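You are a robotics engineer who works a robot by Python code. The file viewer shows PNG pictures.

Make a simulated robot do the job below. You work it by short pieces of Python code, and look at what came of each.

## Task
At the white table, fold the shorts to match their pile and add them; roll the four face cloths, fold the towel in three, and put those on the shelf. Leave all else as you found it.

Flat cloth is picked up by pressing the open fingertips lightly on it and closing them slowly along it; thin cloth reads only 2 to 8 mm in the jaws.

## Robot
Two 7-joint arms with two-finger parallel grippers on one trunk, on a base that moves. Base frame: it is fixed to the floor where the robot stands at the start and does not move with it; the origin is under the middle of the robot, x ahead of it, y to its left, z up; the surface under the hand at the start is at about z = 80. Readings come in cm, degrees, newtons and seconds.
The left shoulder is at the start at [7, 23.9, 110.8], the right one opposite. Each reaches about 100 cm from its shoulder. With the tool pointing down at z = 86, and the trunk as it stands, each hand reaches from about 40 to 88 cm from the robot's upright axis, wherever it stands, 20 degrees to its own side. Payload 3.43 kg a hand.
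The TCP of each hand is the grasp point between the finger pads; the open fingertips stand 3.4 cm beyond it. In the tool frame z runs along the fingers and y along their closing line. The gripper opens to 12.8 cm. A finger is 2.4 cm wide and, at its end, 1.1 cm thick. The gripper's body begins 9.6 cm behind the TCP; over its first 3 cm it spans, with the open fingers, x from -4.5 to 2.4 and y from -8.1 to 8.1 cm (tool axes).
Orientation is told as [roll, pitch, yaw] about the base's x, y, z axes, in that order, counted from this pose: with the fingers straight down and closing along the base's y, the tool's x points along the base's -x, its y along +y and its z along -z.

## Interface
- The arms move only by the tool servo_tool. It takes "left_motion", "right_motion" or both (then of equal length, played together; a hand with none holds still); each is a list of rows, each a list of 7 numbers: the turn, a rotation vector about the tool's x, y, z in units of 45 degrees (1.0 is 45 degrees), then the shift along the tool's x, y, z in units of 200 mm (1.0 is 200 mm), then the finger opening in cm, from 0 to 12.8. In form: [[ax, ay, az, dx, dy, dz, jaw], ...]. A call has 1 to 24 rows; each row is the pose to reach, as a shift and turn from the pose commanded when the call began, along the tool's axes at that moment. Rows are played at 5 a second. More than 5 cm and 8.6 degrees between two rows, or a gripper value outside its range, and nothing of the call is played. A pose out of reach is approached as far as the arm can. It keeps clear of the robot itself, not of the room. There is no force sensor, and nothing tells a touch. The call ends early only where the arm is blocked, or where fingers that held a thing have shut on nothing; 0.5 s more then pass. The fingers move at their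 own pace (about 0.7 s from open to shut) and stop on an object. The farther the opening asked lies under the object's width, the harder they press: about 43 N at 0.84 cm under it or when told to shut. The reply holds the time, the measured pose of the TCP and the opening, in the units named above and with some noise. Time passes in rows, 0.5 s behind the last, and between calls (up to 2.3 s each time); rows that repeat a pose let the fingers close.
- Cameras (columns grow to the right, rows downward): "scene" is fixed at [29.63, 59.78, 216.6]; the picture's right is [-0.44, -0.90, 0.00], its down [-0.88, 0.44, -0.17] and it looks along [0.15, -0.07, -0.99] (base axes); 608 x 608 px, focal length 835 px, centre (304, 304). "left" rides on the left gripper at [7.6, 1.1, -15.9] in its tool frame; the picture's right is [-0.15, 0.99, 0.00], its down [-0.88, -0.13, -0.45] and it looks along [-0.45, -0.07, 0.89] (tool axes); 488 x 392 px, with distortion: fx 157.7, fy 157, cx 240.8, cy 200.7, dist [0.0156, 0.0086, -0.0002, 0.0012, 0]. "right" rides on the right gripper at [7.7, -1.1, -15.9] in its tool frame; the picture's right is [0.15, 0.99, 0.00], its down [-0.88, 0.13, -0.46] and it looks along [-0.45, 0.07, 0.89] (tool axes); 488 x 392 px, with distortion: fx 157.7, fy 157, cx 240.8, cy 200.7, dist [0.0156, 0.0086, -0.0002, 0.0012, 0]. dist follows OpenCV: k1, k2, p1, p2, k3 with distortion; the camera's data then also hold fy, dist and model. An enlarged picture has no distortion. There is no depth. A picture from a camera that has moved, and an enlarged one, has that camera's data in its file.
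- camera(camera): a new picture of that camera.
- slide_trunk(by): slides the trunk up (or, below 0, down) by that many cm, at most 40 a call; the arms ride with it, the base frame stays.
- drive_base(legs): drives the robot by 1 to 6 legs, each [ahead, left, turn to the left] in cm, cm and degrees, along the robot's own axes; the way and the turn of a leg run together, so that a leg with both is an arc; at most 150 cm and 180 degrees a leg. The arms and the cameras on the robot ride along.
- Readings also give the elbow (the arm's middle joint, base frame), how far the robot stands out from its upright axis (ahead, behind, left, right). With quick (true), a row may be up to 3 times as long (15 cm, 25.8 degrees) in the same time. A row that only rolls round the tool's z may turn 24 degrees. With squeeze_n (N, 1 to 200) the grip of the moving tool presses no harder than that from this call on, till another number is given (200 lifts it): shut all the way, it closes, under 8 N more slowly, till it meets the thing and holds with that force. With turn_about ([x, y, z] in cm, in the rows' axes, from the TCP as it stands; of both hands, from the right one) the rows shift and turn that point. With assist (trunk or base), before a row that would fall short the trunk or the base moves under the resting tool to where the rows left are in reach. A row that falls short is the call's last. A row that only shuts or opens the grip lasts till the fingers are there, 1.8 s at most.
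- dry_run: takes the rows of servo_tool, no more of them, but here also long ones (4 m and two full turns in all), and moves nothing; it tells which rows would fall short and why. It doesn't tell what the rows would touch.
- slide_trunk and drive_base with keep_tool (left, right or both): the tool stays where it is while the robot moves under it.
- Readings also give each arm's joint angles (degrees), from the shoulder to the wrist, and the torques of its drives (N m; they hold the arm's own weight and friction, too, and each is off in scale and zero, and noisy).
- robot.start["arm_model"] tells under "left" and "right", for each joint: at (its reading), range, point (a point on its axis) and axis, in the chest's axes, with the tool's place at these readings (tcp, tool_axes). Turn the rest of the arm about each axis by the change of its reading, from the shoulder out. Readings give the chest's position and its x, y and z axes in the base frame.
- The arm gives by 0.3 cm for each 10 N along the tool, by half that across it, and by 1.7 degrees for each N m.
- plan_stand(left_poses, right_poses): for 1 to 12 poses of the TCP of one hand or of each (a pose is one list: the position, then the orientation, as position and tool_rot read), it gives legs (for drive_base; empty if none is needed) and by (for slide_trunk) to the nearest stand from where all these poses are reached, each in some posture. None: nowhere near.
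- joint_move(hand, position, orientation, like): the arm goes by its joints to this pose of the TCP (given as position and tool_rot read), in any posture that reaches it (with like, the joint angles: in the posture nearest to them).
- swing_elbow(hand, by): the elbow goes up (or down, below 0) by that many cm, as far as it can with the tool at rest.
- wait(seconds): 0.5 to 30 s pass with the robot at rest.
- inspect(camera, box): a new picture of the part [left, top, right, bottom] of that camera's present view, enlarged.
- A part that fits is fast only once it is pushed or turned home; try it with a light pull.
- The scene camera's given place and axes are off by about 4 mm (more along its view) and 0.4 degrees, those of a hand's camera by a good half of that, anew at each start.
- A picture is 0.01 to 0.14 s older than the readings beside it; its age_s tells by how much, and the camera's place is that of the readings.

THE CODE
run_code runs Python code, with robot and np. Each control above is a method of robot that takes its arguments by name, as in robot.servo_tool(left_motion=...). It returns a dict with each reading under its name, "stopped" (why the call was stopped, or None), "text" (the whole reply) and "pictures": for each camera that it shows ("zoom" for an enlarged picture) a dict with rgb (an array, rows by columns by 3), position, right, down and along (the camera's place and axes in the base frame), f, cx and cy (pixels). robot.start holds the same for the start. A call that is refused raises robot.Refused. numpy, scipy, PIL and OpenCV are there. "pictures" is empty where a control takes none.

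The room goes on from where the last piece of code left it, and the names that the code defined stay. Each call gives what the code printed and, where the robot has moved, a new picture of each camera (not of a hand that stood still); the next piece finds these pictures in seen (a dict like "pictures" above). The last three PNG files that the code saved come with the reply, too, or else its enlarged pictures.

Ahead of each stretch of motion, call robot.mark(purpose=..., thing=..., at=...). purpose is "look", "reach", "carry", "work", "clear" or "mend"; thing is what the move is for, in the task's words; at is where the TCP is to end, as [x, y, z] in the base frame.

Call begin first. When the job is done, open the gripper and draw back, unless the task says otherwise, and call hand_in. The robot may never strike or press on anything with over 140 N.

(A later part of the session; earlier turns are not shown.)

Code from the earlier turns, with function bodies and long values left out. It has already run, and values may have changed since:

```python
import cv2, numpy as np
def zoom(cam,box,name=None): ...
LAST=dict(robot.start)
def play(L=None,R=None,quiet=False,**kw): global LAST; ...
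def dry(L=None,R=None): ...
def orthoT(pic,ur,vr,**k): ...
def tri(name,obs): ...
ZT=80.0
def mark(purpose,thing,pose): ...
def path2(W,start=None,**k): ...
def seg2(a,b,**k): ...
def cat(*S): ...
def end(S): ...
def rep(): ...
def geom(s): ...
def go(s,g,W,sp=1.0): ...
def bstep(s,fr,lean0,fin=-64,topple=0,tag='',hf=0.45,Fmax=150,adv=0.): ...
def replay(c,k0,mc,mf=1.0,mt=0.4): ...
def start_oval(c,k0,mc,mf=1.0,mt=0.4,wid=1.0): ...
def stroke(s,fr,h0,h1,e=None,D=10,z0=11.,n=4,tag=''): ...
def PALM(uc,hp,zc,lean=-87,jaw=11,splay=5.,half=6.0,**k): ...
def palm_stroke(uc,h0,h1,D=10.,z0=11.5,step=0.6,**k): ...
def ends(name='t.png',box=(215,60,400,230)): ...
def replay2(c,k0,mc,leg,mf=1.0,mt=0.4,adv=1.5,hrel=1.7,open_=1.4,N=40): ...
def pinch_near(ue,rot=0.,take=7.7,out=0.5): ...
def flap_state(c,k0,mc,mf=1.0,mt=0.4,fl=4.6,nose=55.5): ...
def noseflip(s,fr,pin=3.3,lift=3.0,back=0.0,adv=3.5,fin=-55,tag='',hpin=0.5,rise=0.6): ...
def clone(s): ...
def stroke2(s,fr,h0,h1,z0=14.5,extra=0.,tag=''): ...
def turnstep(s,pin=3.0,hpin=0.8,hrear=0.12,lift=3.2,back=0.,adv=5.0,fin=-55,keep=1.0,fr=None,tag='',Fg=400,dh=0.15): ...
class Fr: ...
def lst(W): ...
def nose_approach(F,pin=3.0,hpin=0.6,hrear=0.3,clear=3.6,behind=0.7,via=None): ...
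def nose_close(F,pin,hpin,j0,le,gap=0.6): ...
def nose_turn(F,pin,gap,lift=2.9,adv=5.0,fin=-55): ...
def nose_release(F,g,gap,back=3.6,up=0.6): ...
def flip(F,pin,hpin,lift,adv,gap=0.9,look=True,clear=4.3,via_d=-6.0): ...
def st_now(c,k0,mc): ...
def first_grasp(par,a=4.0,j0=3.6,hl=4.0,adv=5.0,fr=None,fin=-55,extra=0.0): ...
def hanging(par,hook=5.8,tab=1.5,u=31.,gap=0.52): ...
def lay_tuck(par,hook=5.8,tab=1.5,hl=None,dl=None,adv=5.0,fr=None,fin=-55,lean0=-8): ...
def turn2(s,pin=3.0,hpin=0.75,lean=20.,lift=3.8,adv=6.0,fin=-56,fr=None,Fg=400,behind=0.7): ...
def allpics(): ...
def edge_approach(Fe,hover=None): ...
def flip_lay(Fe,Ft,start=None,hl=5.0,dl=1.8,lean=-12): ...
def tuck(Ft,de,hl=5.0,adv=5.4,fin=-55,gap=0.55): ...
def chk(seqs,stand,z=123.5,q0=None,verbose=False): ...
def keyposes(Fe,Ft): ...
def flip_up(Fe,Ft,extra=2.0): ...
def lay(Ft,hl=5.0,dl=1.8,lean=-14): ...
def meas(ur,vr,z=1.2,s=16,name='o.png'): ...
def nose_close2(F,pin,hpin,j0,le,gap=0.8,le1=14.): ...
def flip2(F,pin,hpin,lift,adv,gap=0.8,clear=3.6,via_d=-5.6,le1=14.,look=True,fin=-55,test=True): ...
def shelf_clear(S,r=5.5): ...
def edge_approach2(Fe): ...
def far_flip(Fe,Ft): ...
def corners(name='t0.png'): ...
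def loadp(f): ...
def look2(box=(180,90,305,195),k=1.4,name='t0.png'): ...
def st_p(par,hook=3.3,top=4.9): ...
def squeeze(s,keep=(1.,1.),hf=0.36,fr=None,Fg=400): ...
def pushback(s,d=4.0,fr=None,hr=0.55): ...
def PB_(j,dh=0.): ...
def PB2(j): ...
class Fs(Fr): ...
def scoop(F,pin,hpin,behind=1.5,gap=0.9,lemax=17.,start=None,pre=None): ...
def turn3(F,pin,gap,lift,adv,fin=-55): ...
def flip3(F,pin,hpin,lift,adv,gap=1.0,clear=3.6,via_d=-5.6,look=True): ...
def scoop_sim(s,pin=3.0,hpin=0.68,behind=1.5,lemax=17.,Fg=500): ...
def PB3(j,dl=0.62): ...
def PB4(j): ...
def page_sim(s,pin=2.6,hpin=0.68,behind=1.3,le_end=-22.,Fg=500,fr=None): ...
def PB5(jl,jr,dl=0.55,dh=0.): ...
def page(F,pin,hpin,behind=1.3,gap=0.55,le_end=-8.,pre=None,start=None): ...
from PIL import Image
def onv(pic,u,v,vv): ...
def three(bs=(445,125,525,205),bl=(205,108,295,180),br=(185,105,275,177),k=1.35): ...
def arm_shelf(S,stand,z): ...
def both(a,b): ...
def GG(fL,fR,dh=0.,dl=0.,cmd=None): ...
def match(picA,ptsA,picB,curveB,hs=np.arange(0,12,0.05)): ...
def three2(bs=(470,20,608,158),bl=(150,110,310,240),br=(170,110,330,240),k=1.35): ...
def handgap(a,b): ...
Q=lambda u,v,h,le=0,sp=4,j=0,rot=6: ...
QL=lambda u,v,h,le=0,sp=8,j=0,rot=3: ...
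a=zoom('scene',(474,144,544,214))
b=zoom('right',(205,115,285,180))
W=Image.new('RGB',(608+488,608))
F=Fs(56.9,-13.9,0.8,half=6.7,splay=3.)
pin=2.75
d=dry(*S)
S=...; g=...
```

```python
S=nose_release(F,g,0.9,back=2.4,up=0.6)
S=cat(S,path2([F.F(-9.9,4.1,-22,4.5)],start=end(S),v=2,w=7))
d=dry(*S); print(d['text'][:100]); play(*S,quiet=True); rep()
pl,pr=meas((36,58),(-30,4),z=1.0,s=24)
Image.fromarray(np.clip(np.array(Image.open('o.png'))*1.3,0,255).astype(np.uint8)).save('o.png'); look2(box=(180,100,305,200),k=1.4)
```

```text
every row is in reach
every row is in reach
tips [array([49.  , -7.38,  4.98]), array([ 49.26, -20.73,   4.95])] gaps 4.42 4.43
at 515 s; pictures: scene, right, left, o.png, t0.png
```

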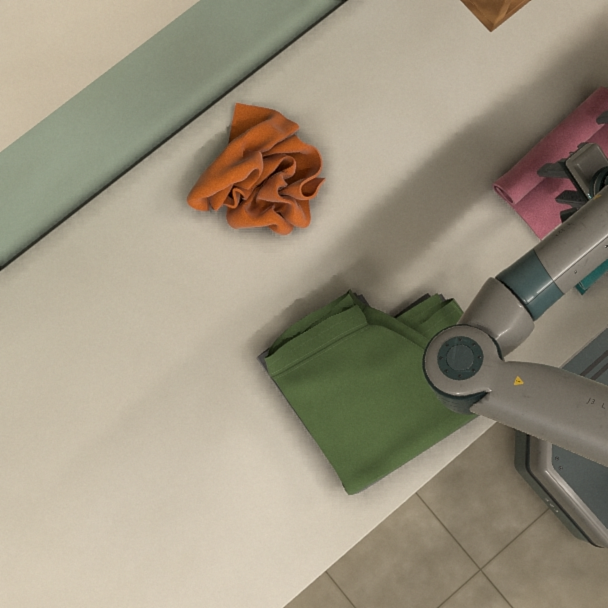

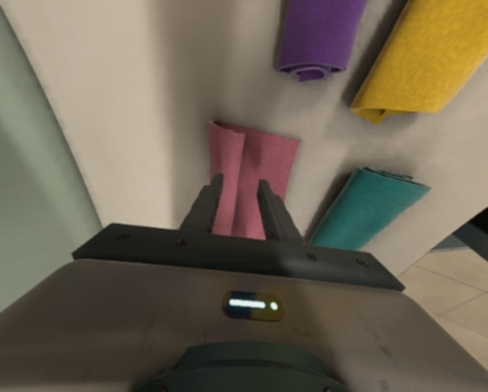

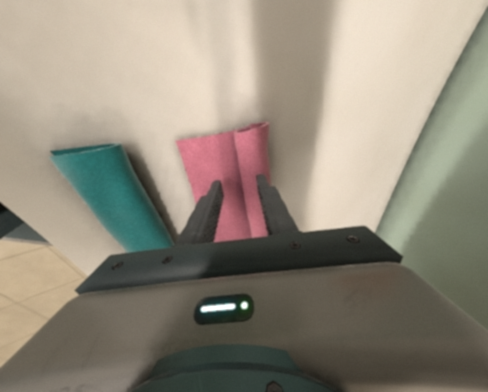

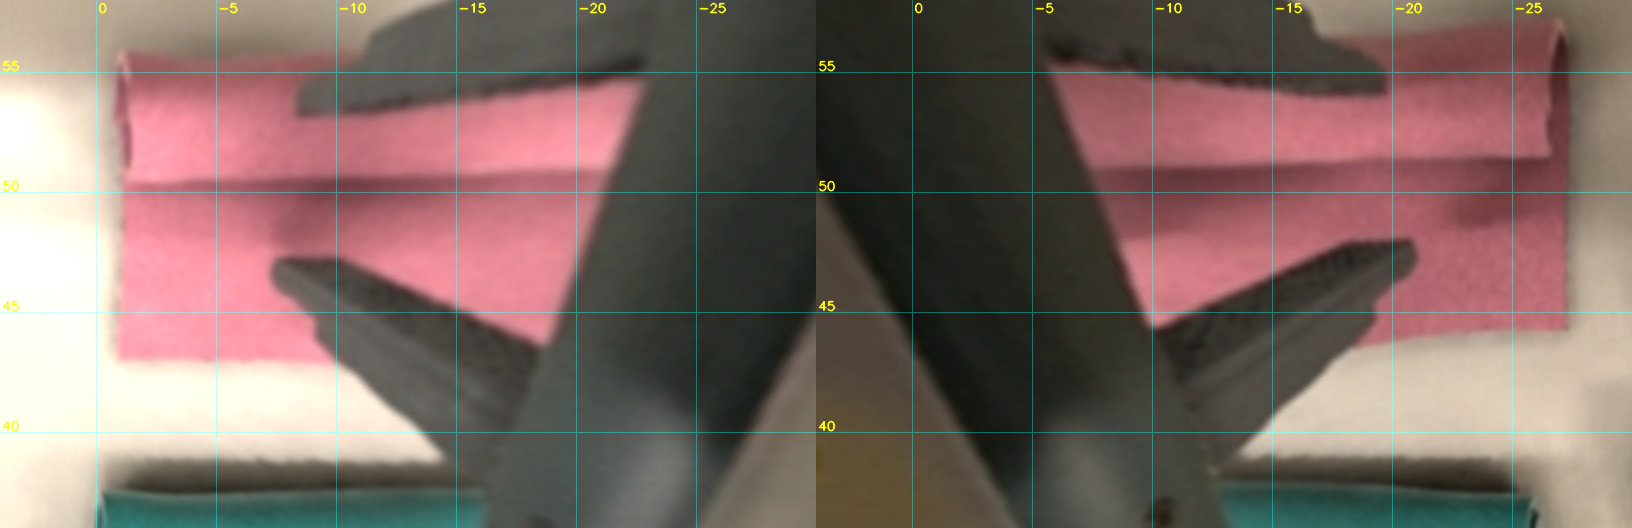

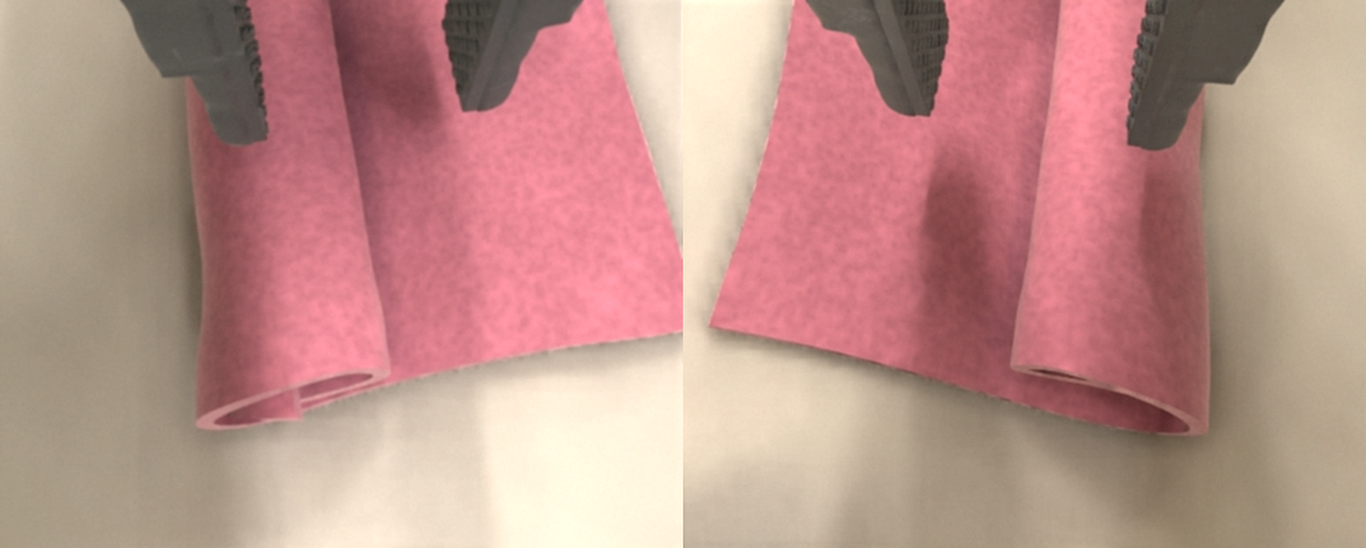

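```python
F=Fs(56.2,-14.0,2.2,half=6.9,splay=3.)
pin=3.2
S=scoop(F,pin,1.0,gap=0.9,pre=[F.F(-pin-1.2,3.5,-2,pin+1.5)]); d=dry(*S); print(d['text'][:100],shelf_clear(S))
if 'short' not in d['text'] and shelf_clear(S)>1.4:
    mark('mend','face cloths',F.P(-9.6,2,-55,0)[1]); play(*S,squeeze_n=15,quiet=True); rep(); look2(box=(195,115,290,195),name='t1.png',k=1.3)
    if min(LAST['left_finger_gap'],LAST['right_finger_gap'])>0.6:
        F.splay=5.; S,g=turn3(F,pin,0.9,4.1,7.0,fin=-58); play(*S,quiet=True); rep(); look2(box=(180,100,305,205),k=1.3)
        a=zoom('scene',(490,160,560,230)); Image.fromarray(np.clip(a['rgb']*1.35,0,255).astype(np.uint8)).save('s.png')
```

```text
every row is in reach
every row is in reach 4.8
tips [array([53.19, -7.26,  1.03]), array([ 53.75, -21.  ,   1.  ])] gaps 1.18 0.98
tips [array([46.2 , -7.51,  2.06]), array([ 46.75, -21.28,   2.02])] gaps 0.99 0.93
at 524 s; pictures: scene, right, left, t1.png, t0.png, s.png
```

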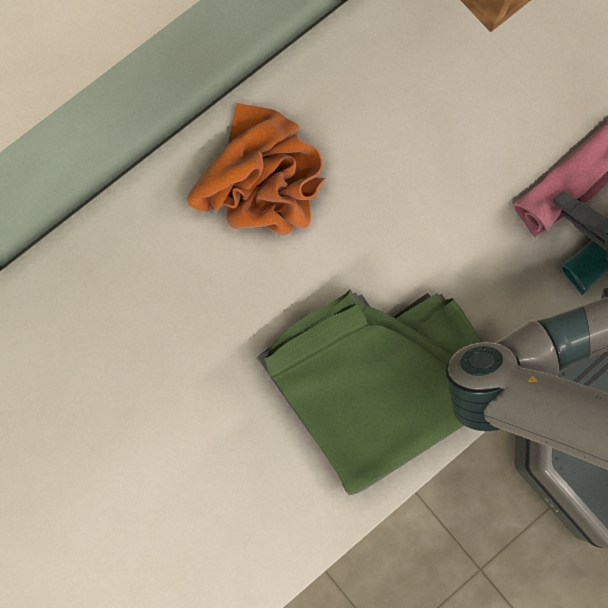

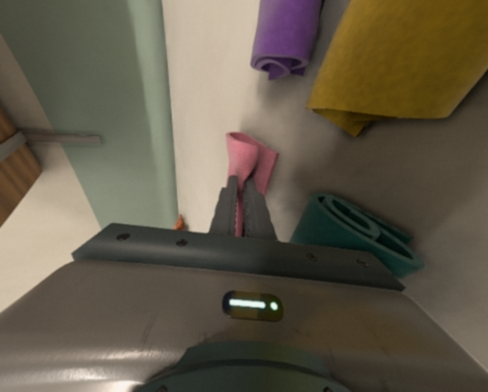

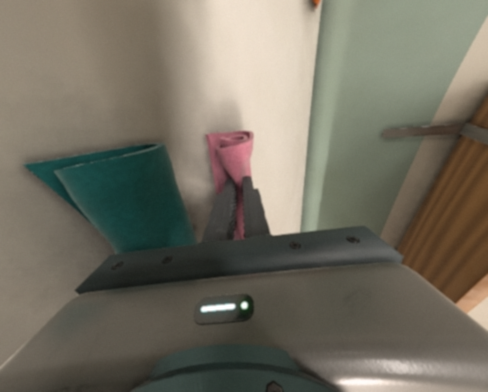

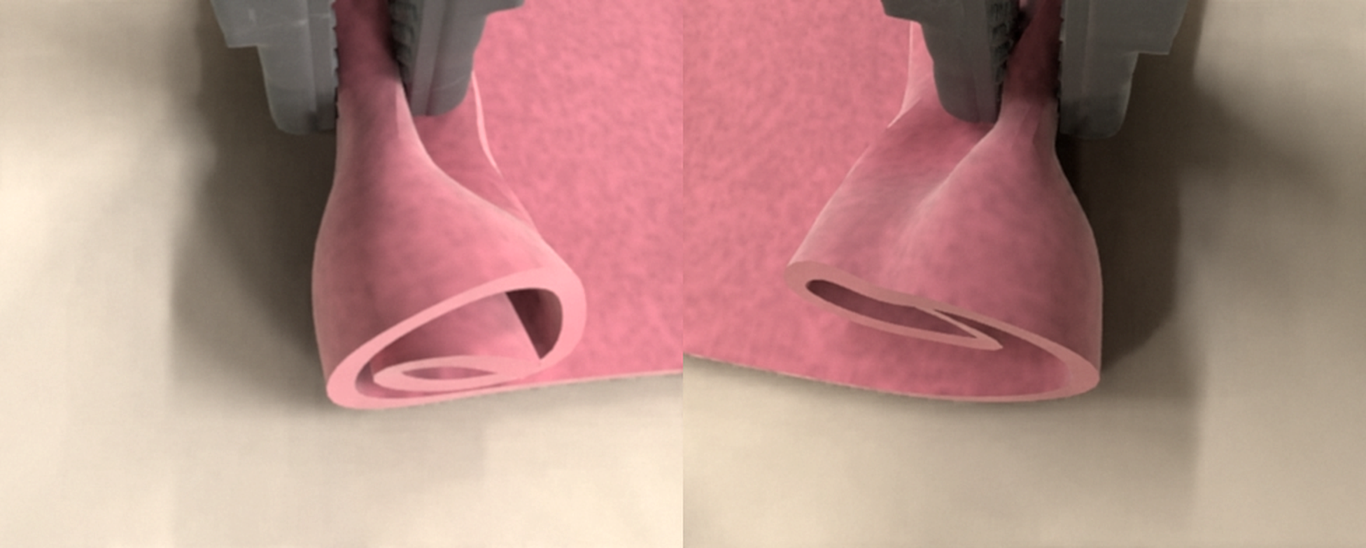

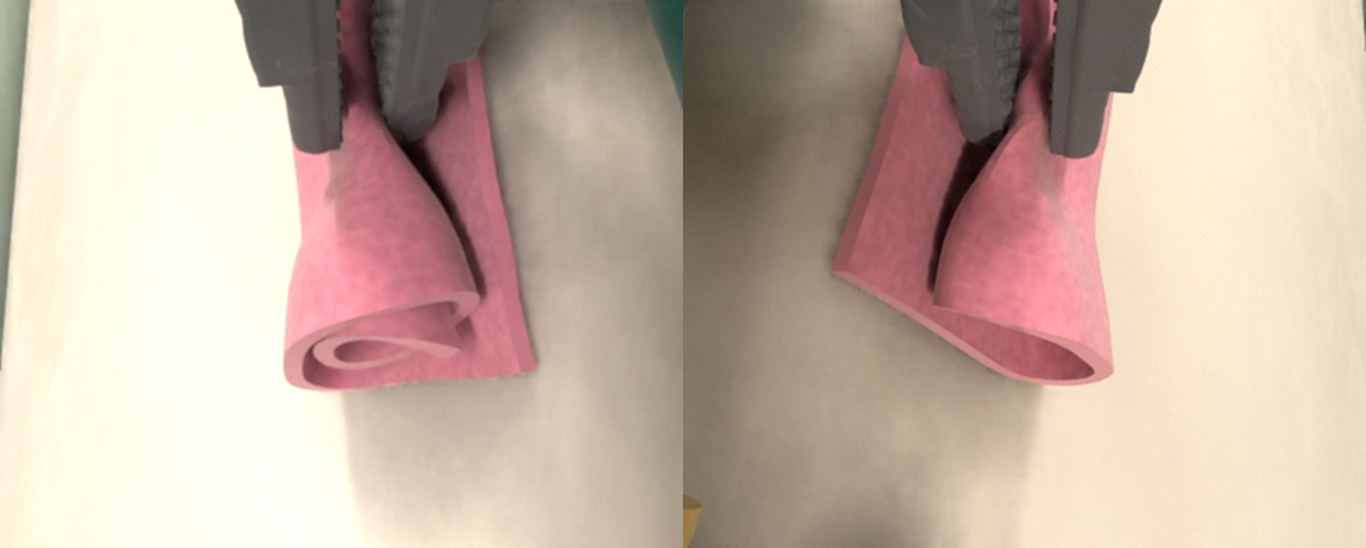

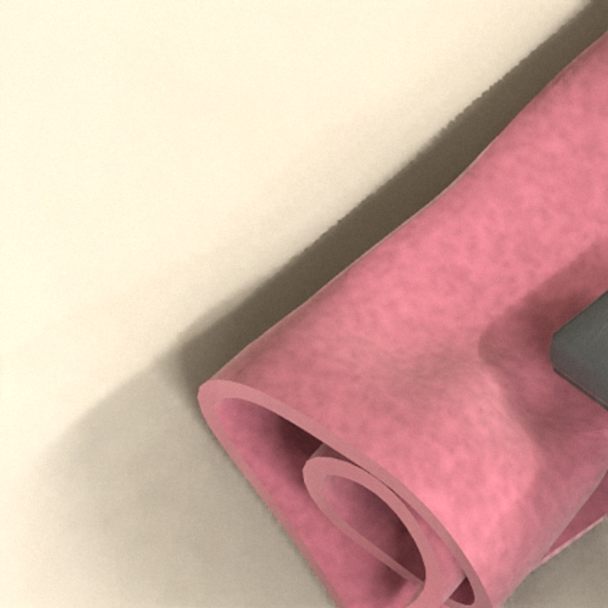

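```python
a=zoom('scene',(502,185,562,245)); b=zoom('left',(205,120,265,168)); c=zoom('right',(220,120,285,172))
W=Image.new('RGB',(608+488*2,608)); f=lambda x:Image.fromarray(np.clip(x*1.45,0,255).astype(np.uint8))
W.paste(f(a['rgb']),(0,0)); W.paste(f(b['rgb'][::-1,::-1]),(608,0)); W.paste(f(c['rgb'][::-1,::-1]),(608+488,0)); W.save('t0.png')
```

```text
at 524 s; pictures: t0.png
```

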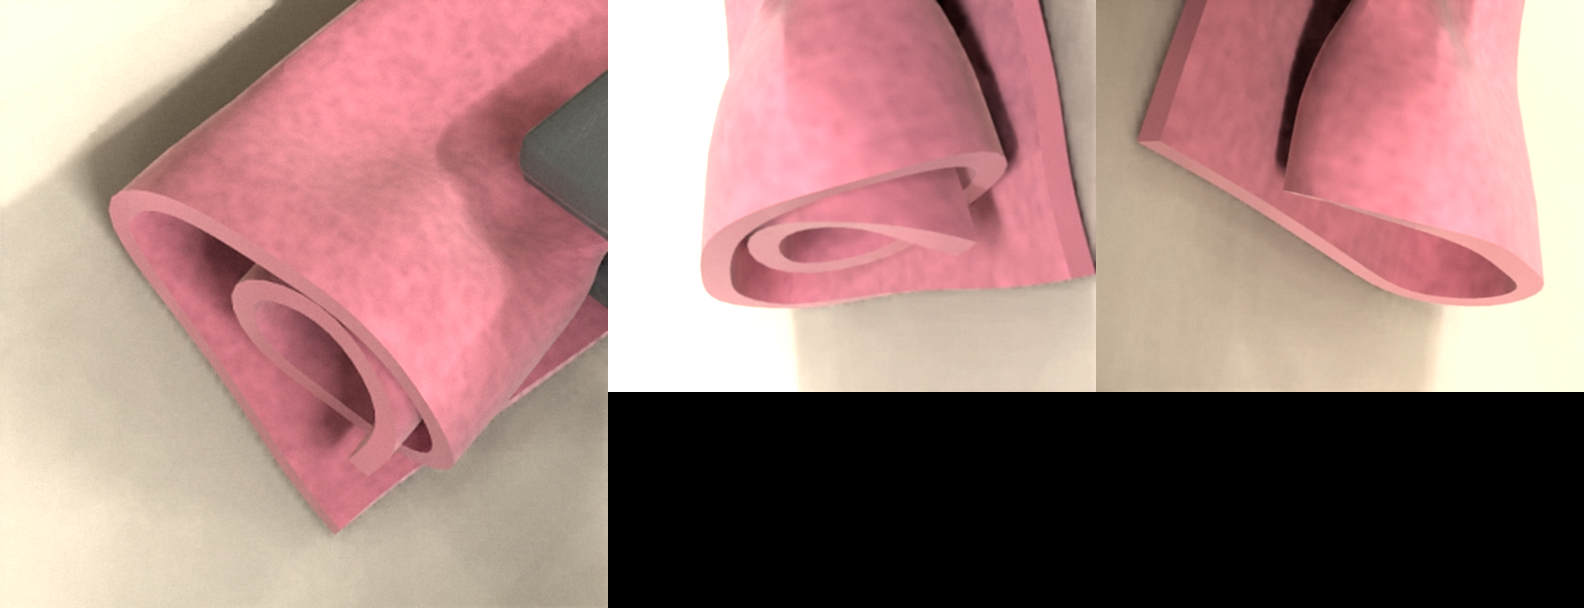

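```python
T1=tri('tail corner',[(a,336,533),(b,488-(1093-608),392-272)])
H1=tri('hook',[(a,360,468),(b,488-(965-608),392-250)])
for nm,pts,vv in (('outer',[(336,530),(230,395),(120,230),(120,200),(170,205),(260,265),(340,325),(410,395),(445,455),(425,460)],-1.3),('inner',[(365,428),(300,380),(245,325),(245,290),(290,290),(350,345),(388,420),(360,468)],-0.6)):
    print(nm,[np.round(onv(a,x,y,vv)[[0,2]]-[0,80],1).tolist() for x,y in pts])
pl,pr=meas((36,58),(-30,4),z=1.5,s=24)
ps=zoom('scene',(490,120,608,238)); o2=orthoT(ps,(36,58),(-30,4),z=ZT+1.5,s=24,grid=5); Image.fromarray(np.clip(o2*1.3,0,255).astype(np.uint8)).save('s.png')
```

```text
tail corner [44.31 -0.75 79.76] [0.08 0.08]
hook [44.86 -1.18 81.41] [0.07 0.07]
outer [[44.4, -1.4], [47.2, -0.8], [50.4, 0.5], [50.8, 1.4], [50.1, 2.9], [48.4, 4.0], [46.8, 4.8], [45.2, 5.0], [44.1, 4.4], [44.3, 3.6]]
inner [[45.3, 4.4], [46.5, 3.7], [47.8, 3.6], [48.2, 4.6], [47.7, 6.0], [46.4, 6.3], [45.1, 5.4], [44.8, 3.1]]
at 524 s; pictures: o.png, s.png
```

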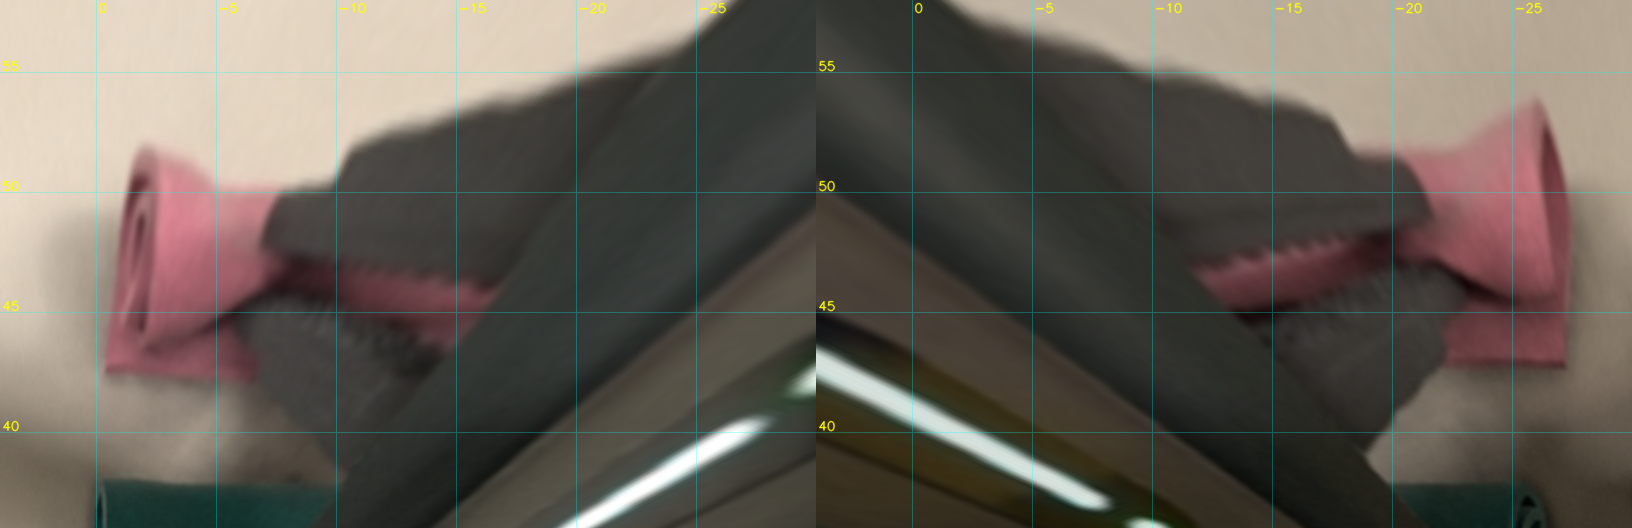

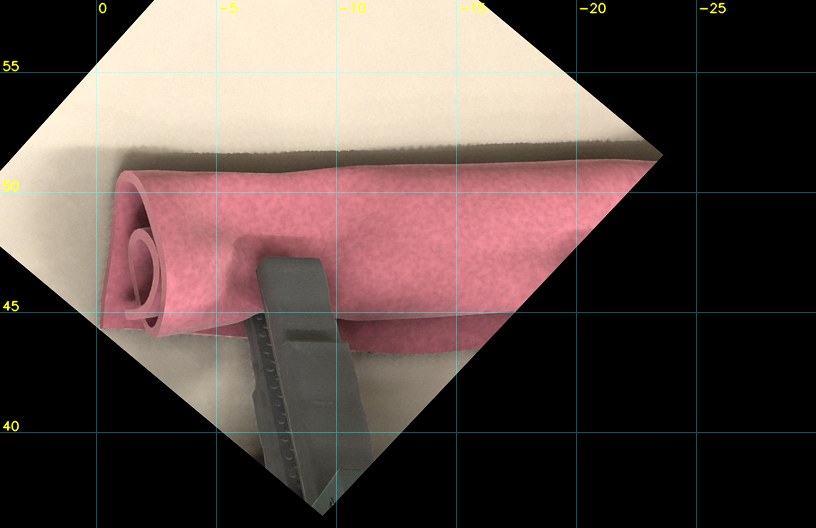

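```python
S=path2([F.P(g[0]+0.5,g[1]+1.2,-58,0),F.P(g[0]+2.5,g[1]+1.1,-58,0),F.P(g[0]+2.8,g[1],-58,0)],v=0.8,smooth=0.4); play(*S,quiet=True); g=(g[0]+2.8,g[1],-58); rep()
def ends(bs=(492,175,562,245)):
    a=zoom('scene',bs); b=zoom('left',(195,116,270,176)); c=zoom('right',(215,116,295,180))
    W=Image.new('RGB',(608+488*2,608)); f=lambda x:Image.fromarray(np.clip(x*1.4,0,255).astype(np.uint8))
    W.paste(f(a['rgb']),(0,0)); W.paste(f(b['rgb'][::-1,::-1]),(608,0)); W.paste(f(c['rgb'][::-1,::-1]),(608+488,0)); W.save('t0.png'); return a,b,c
a,b,c=ends()
ps=zoom('scene',(490,120,608,238)); o2=orthoT(ps,(36,58),(-30,4),z=ZT+1.5,s=24,grid=5); Image.fromarray(np.clip(o2*1.3,0,255).astype(np.uint8)).save('s.png')
```

```text
tips [array([48.94, -7.4 ,  2.13]), array([ 49.55, -21.18,   2.09])] gaps 0.99 0.93
at 526 s; pictures: scene, right, left, t0.png, s.png
```

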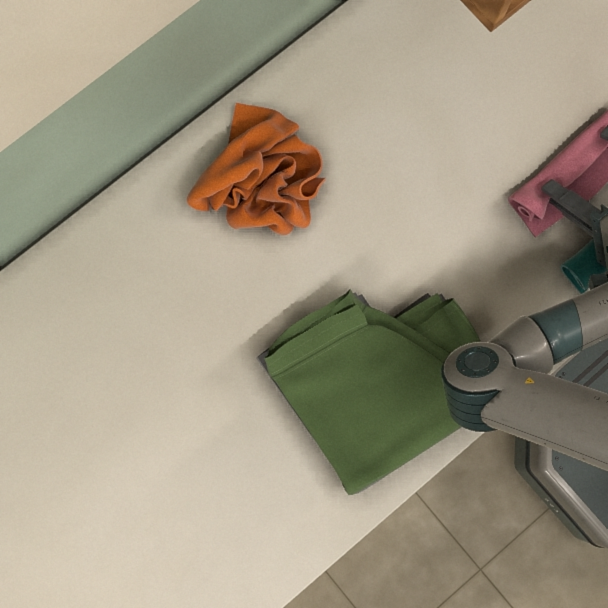

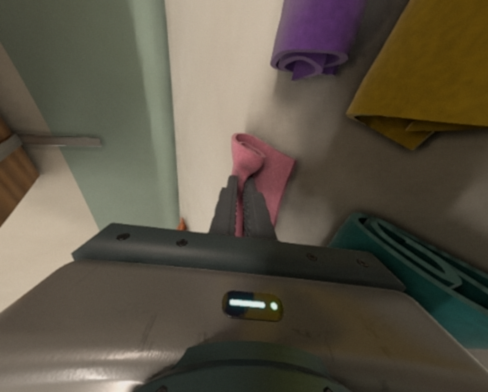

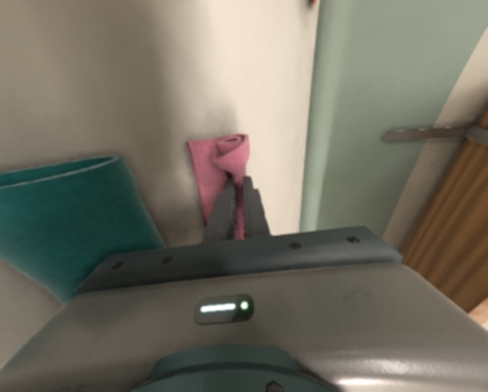

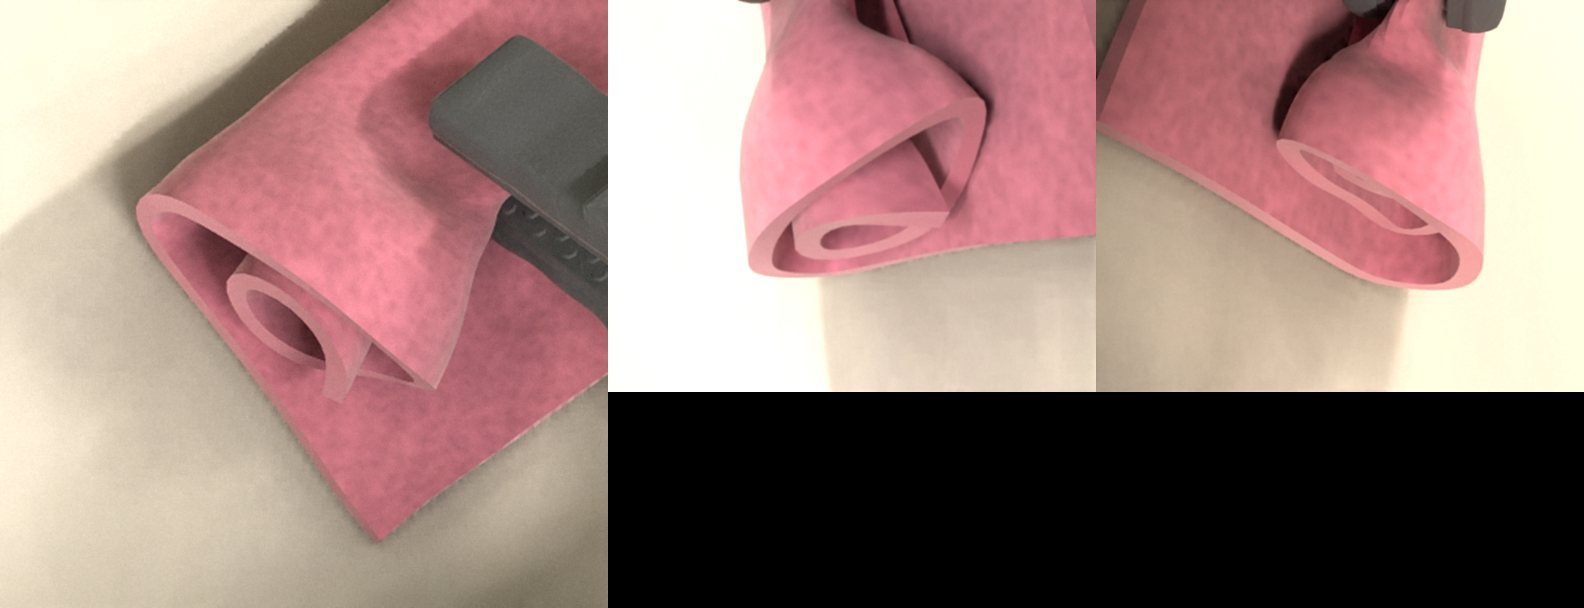

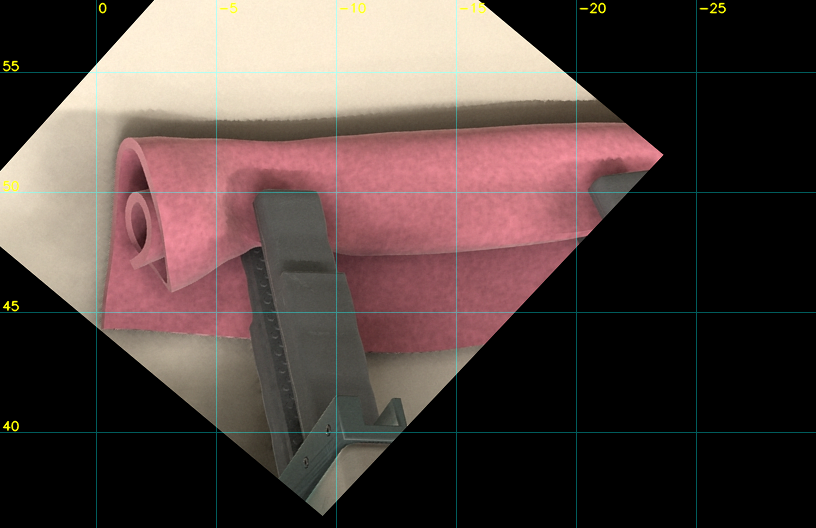

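```python
S=nose_release(F,g,0.9,back=2.6,up=0.15)
S=cat(S,path2([F.F(-12.6,4.2,-20,8.0)],start=end(S),v=2,w=7))
d=dry(*S); print(d['text'][:100]); play(*S,quiet=True); rep()
pl,pr=meas((36,58),(-30,4),z=1.0,s=24)
Image.fromarray(np.clip(np.array(Image.open('o.png'))*1.3,0,255).astype(np.uint8)).save('o.png'); a,b,c=ends()
```

```text
every row is in reach
every row is in reach
tips [array([47.11, -7.46,  5.56]), array([ 47.69, -21.25,   5.55])] gaps 7.98 8.0
at 529 s; pictures: scene, right, left, o.png, t0.png
```

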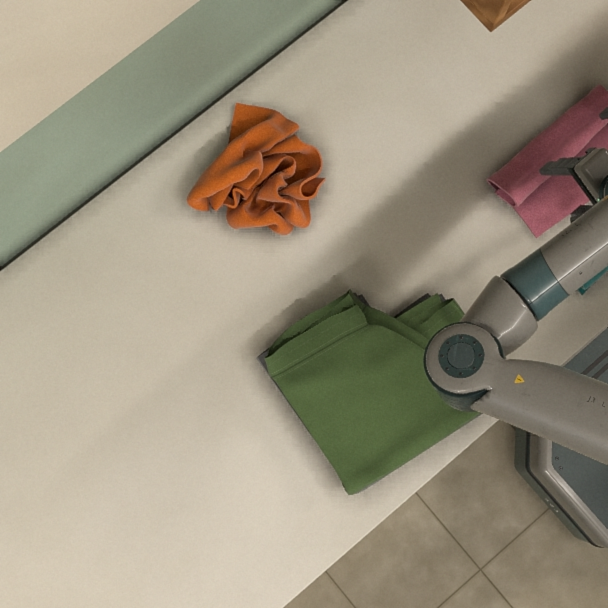

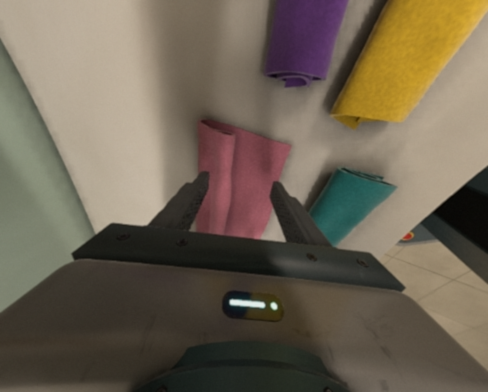

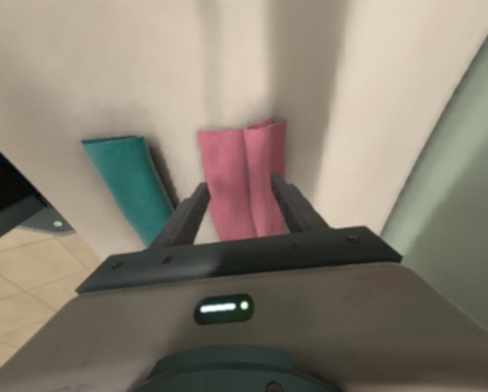

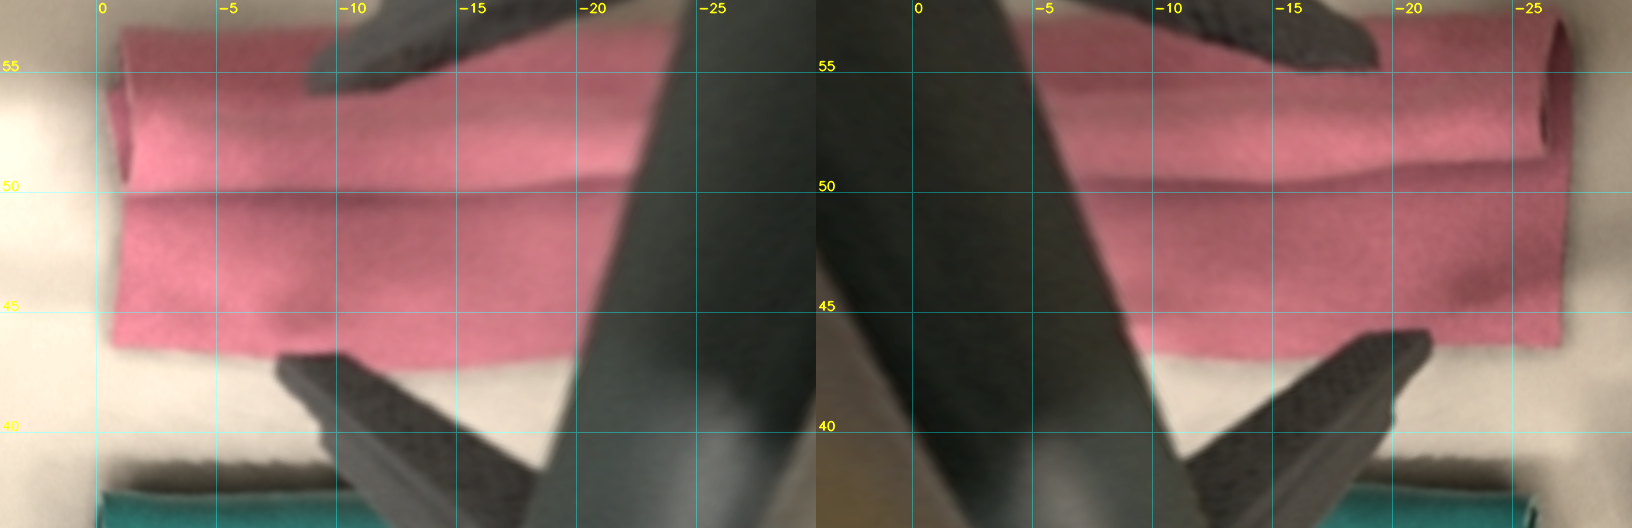

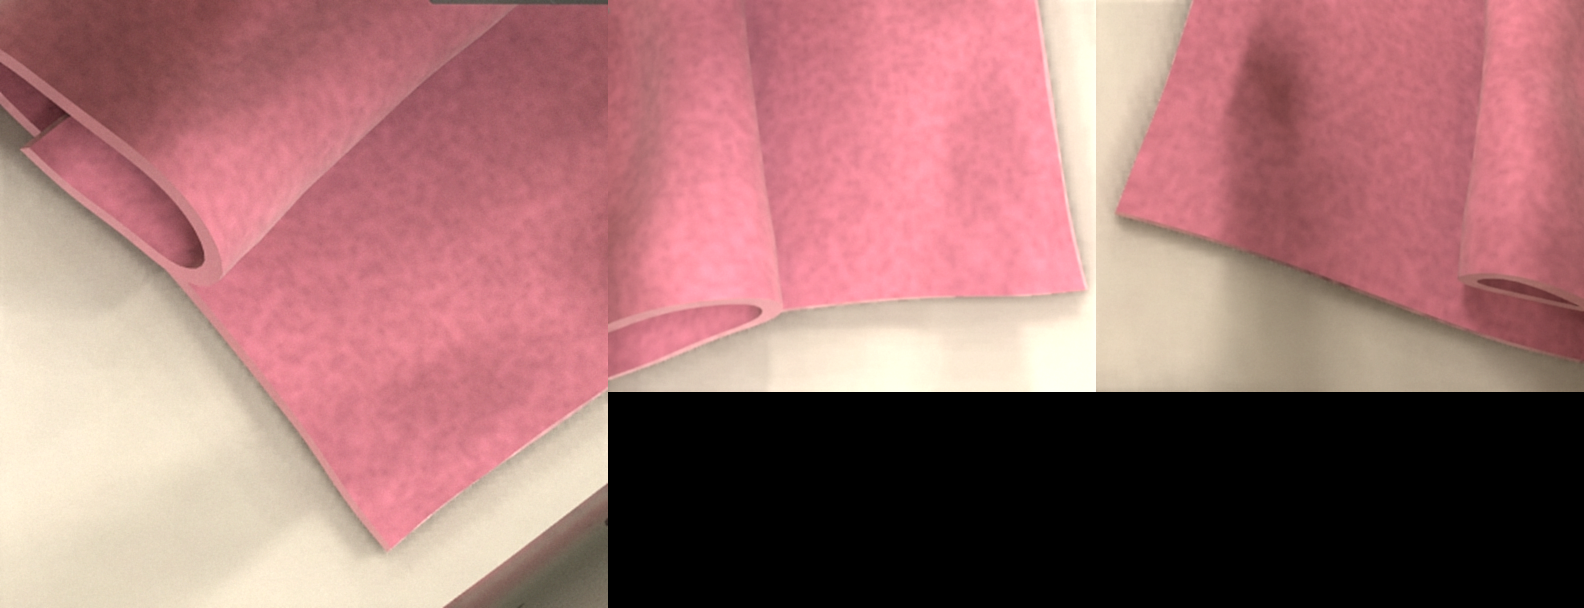

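```python
Fp=Fs(48.4,-14.1,2.4,half=7.2,splay=4.)
A=path2([PB5(1.75,1.75,dh=2.2),PB5(1.75,1.75,dh=0.8)],v=1.3,smooth=0.6); A=cat(A,seg2(end(A),PB5(1.75,1.75),n=2))
B=lst([PB5(1.75+3.5*t,1.75+3.1*t) for t in (0.17,0.34,0.5,0.67,0.84,1,1)])
Fq=Fs(58.5,-14.1,1.0,half=7.3,splay=4.)
C=path2([PB5(5.25,4.85,dh=2.7),Fq.F(-5.2,3.7,-8,3.9)],start=end(B),v=1.6,smooth=0.8)
S=cat(A,B,C); d=dry(*S); print(d['text'][:100],shelf_clear(S),[round(p[2],1) for p in A[0]])
if 'short' not in d['text']:
    mark('mend','face cloths',B[1][-1]); play(*S,quiet=True); rep(); pl,pr=meas((40,64),(-30,4),z=1.0,s=24)
    Image.fromarray(np.clip(np.array(Image.open('o.png'))*1.3,0,255).astype(np.uint8)).save('o.png'); look2(box=(190,105,292,187),k=1.4)
```

```text
every row is in reach
every row is in reach 10.8 [np.float64(6.4), np.float64(4.6), np.float64(2.8), np.float64(1.8), np.float64(1.8), np.float64(1.8), np.float64(1.8)]
tips [array([55.13, -6.86,  3.99]), array([ 55.38, -21.5 ,   3.97])] gaps 4.06 3.89
at 533 s; pictures: scene, right, left, o.png, t0.png
```

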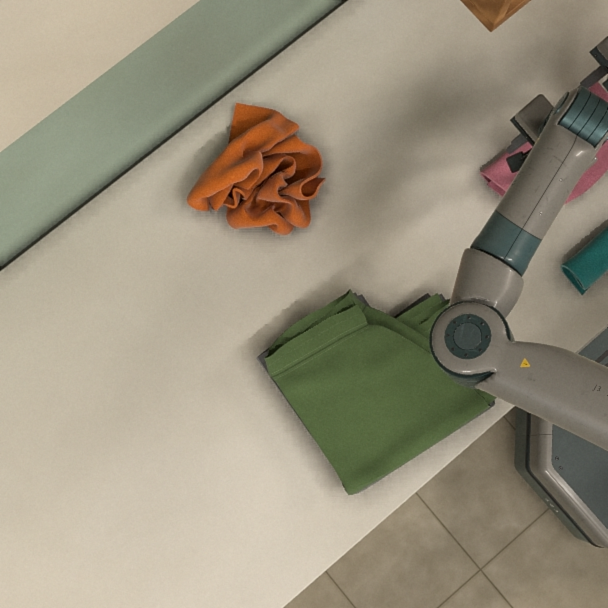

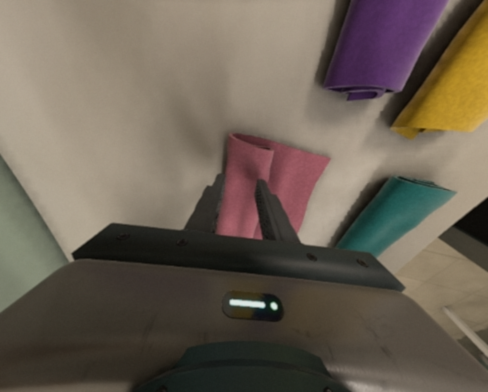

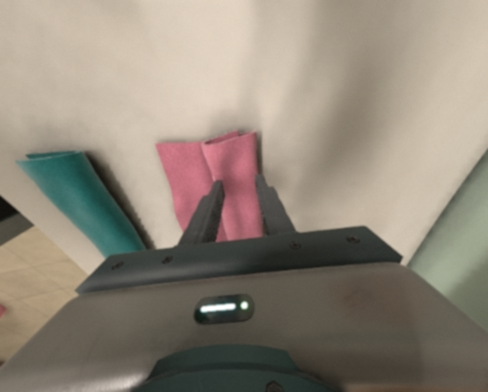

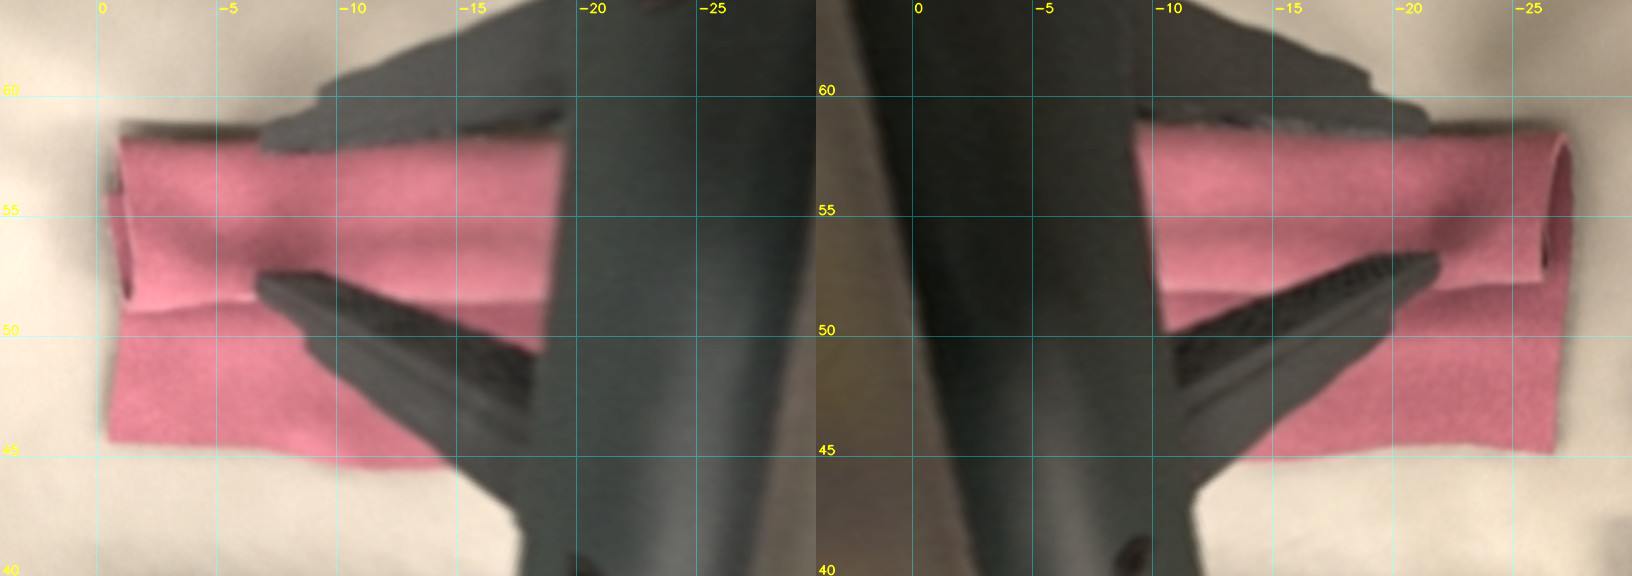

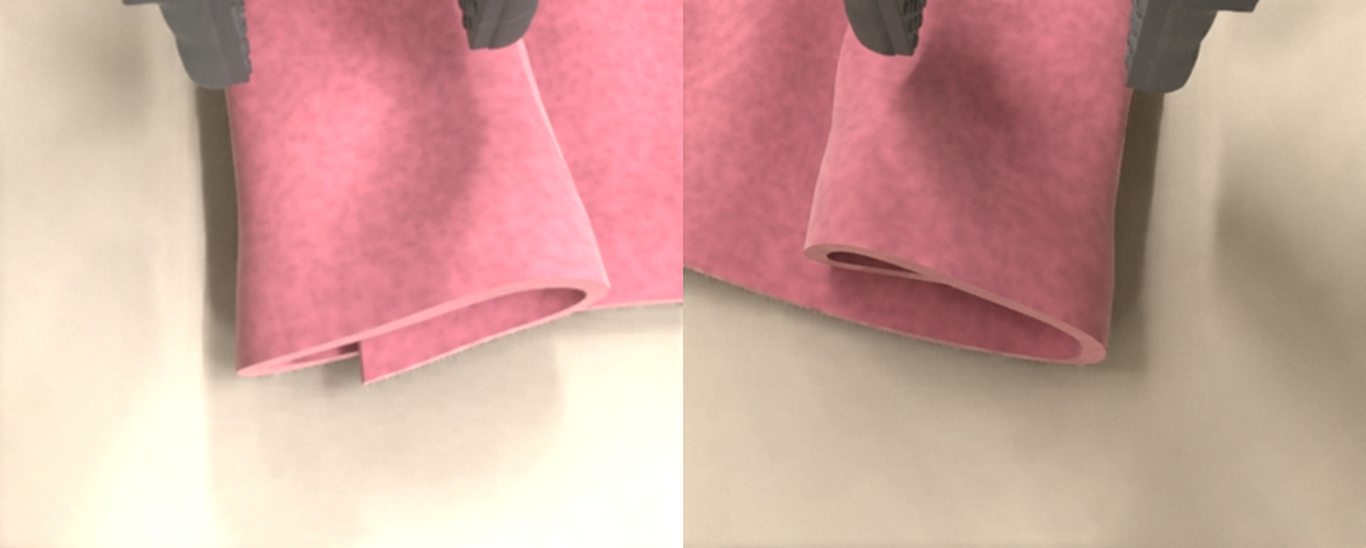

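```python
Fp=Fs(49.65,-14.1,1.2,half=7.2,splay=3.)
PB=lambda jl,jr,dh=0.: PB5(jl,jr,dl=0.95,dh=dh-0.07)
A=path2([PB(1.75,1.75,2.6),PB(1.75,1.75,0.8)],v=1.3,smooth=0.6); A=cat(A,seg2(end(A),PB(1.75,1.75),n=2))
B=lst([PB(1.75+4.1*t,1.75+3.8*t) for t in (0.14,0.28,0.42,0.56,0.7,0.85,1,1)])
S=cat(A,B); d=dry(*S); print(d['text'][:100],shelf_clear(S))
if 'short' not in d['text']:
    mark('mend','face cloths',B[1][-1]); play(*S,quiet=True); rep(); look2(box=(170,105,315,215),k=1.3)
```

```text
every row is in reach
every row is in reach 12.5
tips [array([52.26, -6.88,  0.86]), array([ 52.47, -21.24,   0.85])] gaps 5.82 5.55
at 537 s; pictures: scene, right, left, t0.png
```

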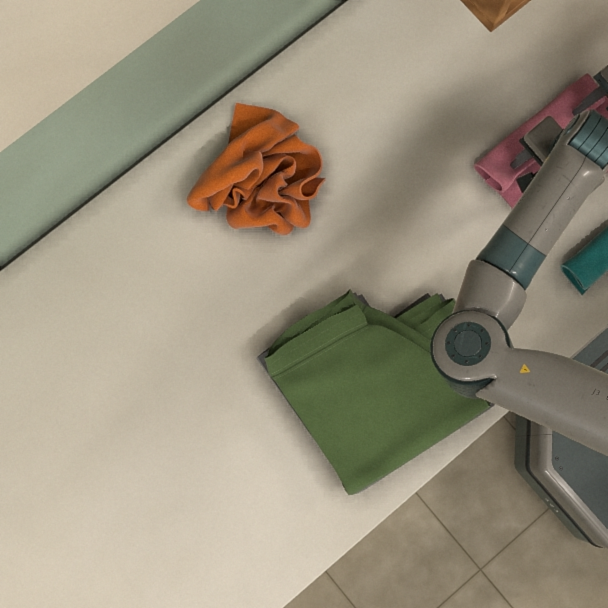

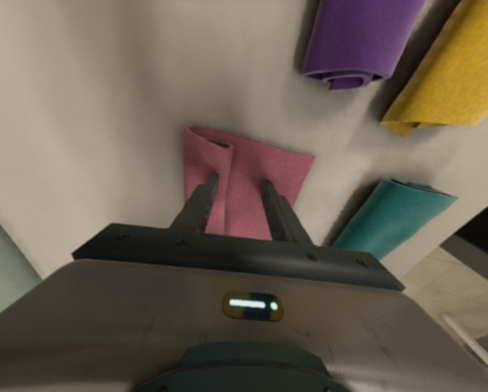

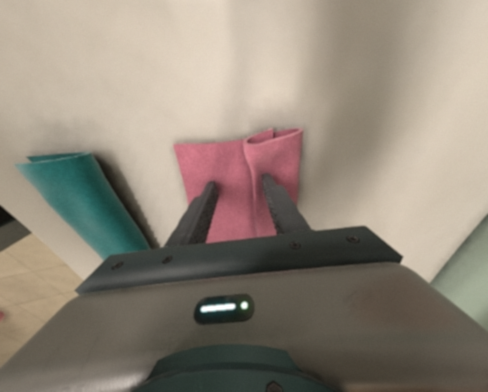

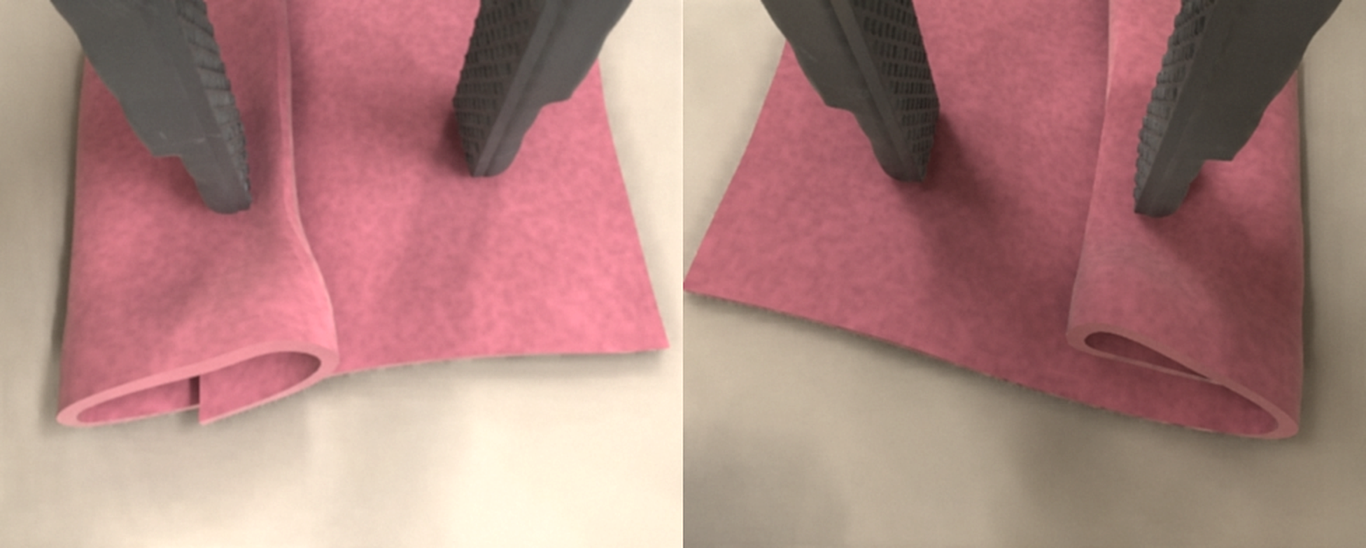

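```python
pl,pr=meas((42,66),(-30,4),z=0.9,s=24)
Image.fromarray(np.clip(np.array(Image.open('o.png'))*1.3,0,255).astype(np.uint8)).save('o.png')
a=zoom('scene',(465,140,535,210)); Image.fromarray(np.clip(a['rgb']*1.4,0,255).astype(np.uint8)).save('s.png')
```

```text
at 537 s; pictures: o.png, s.png
```

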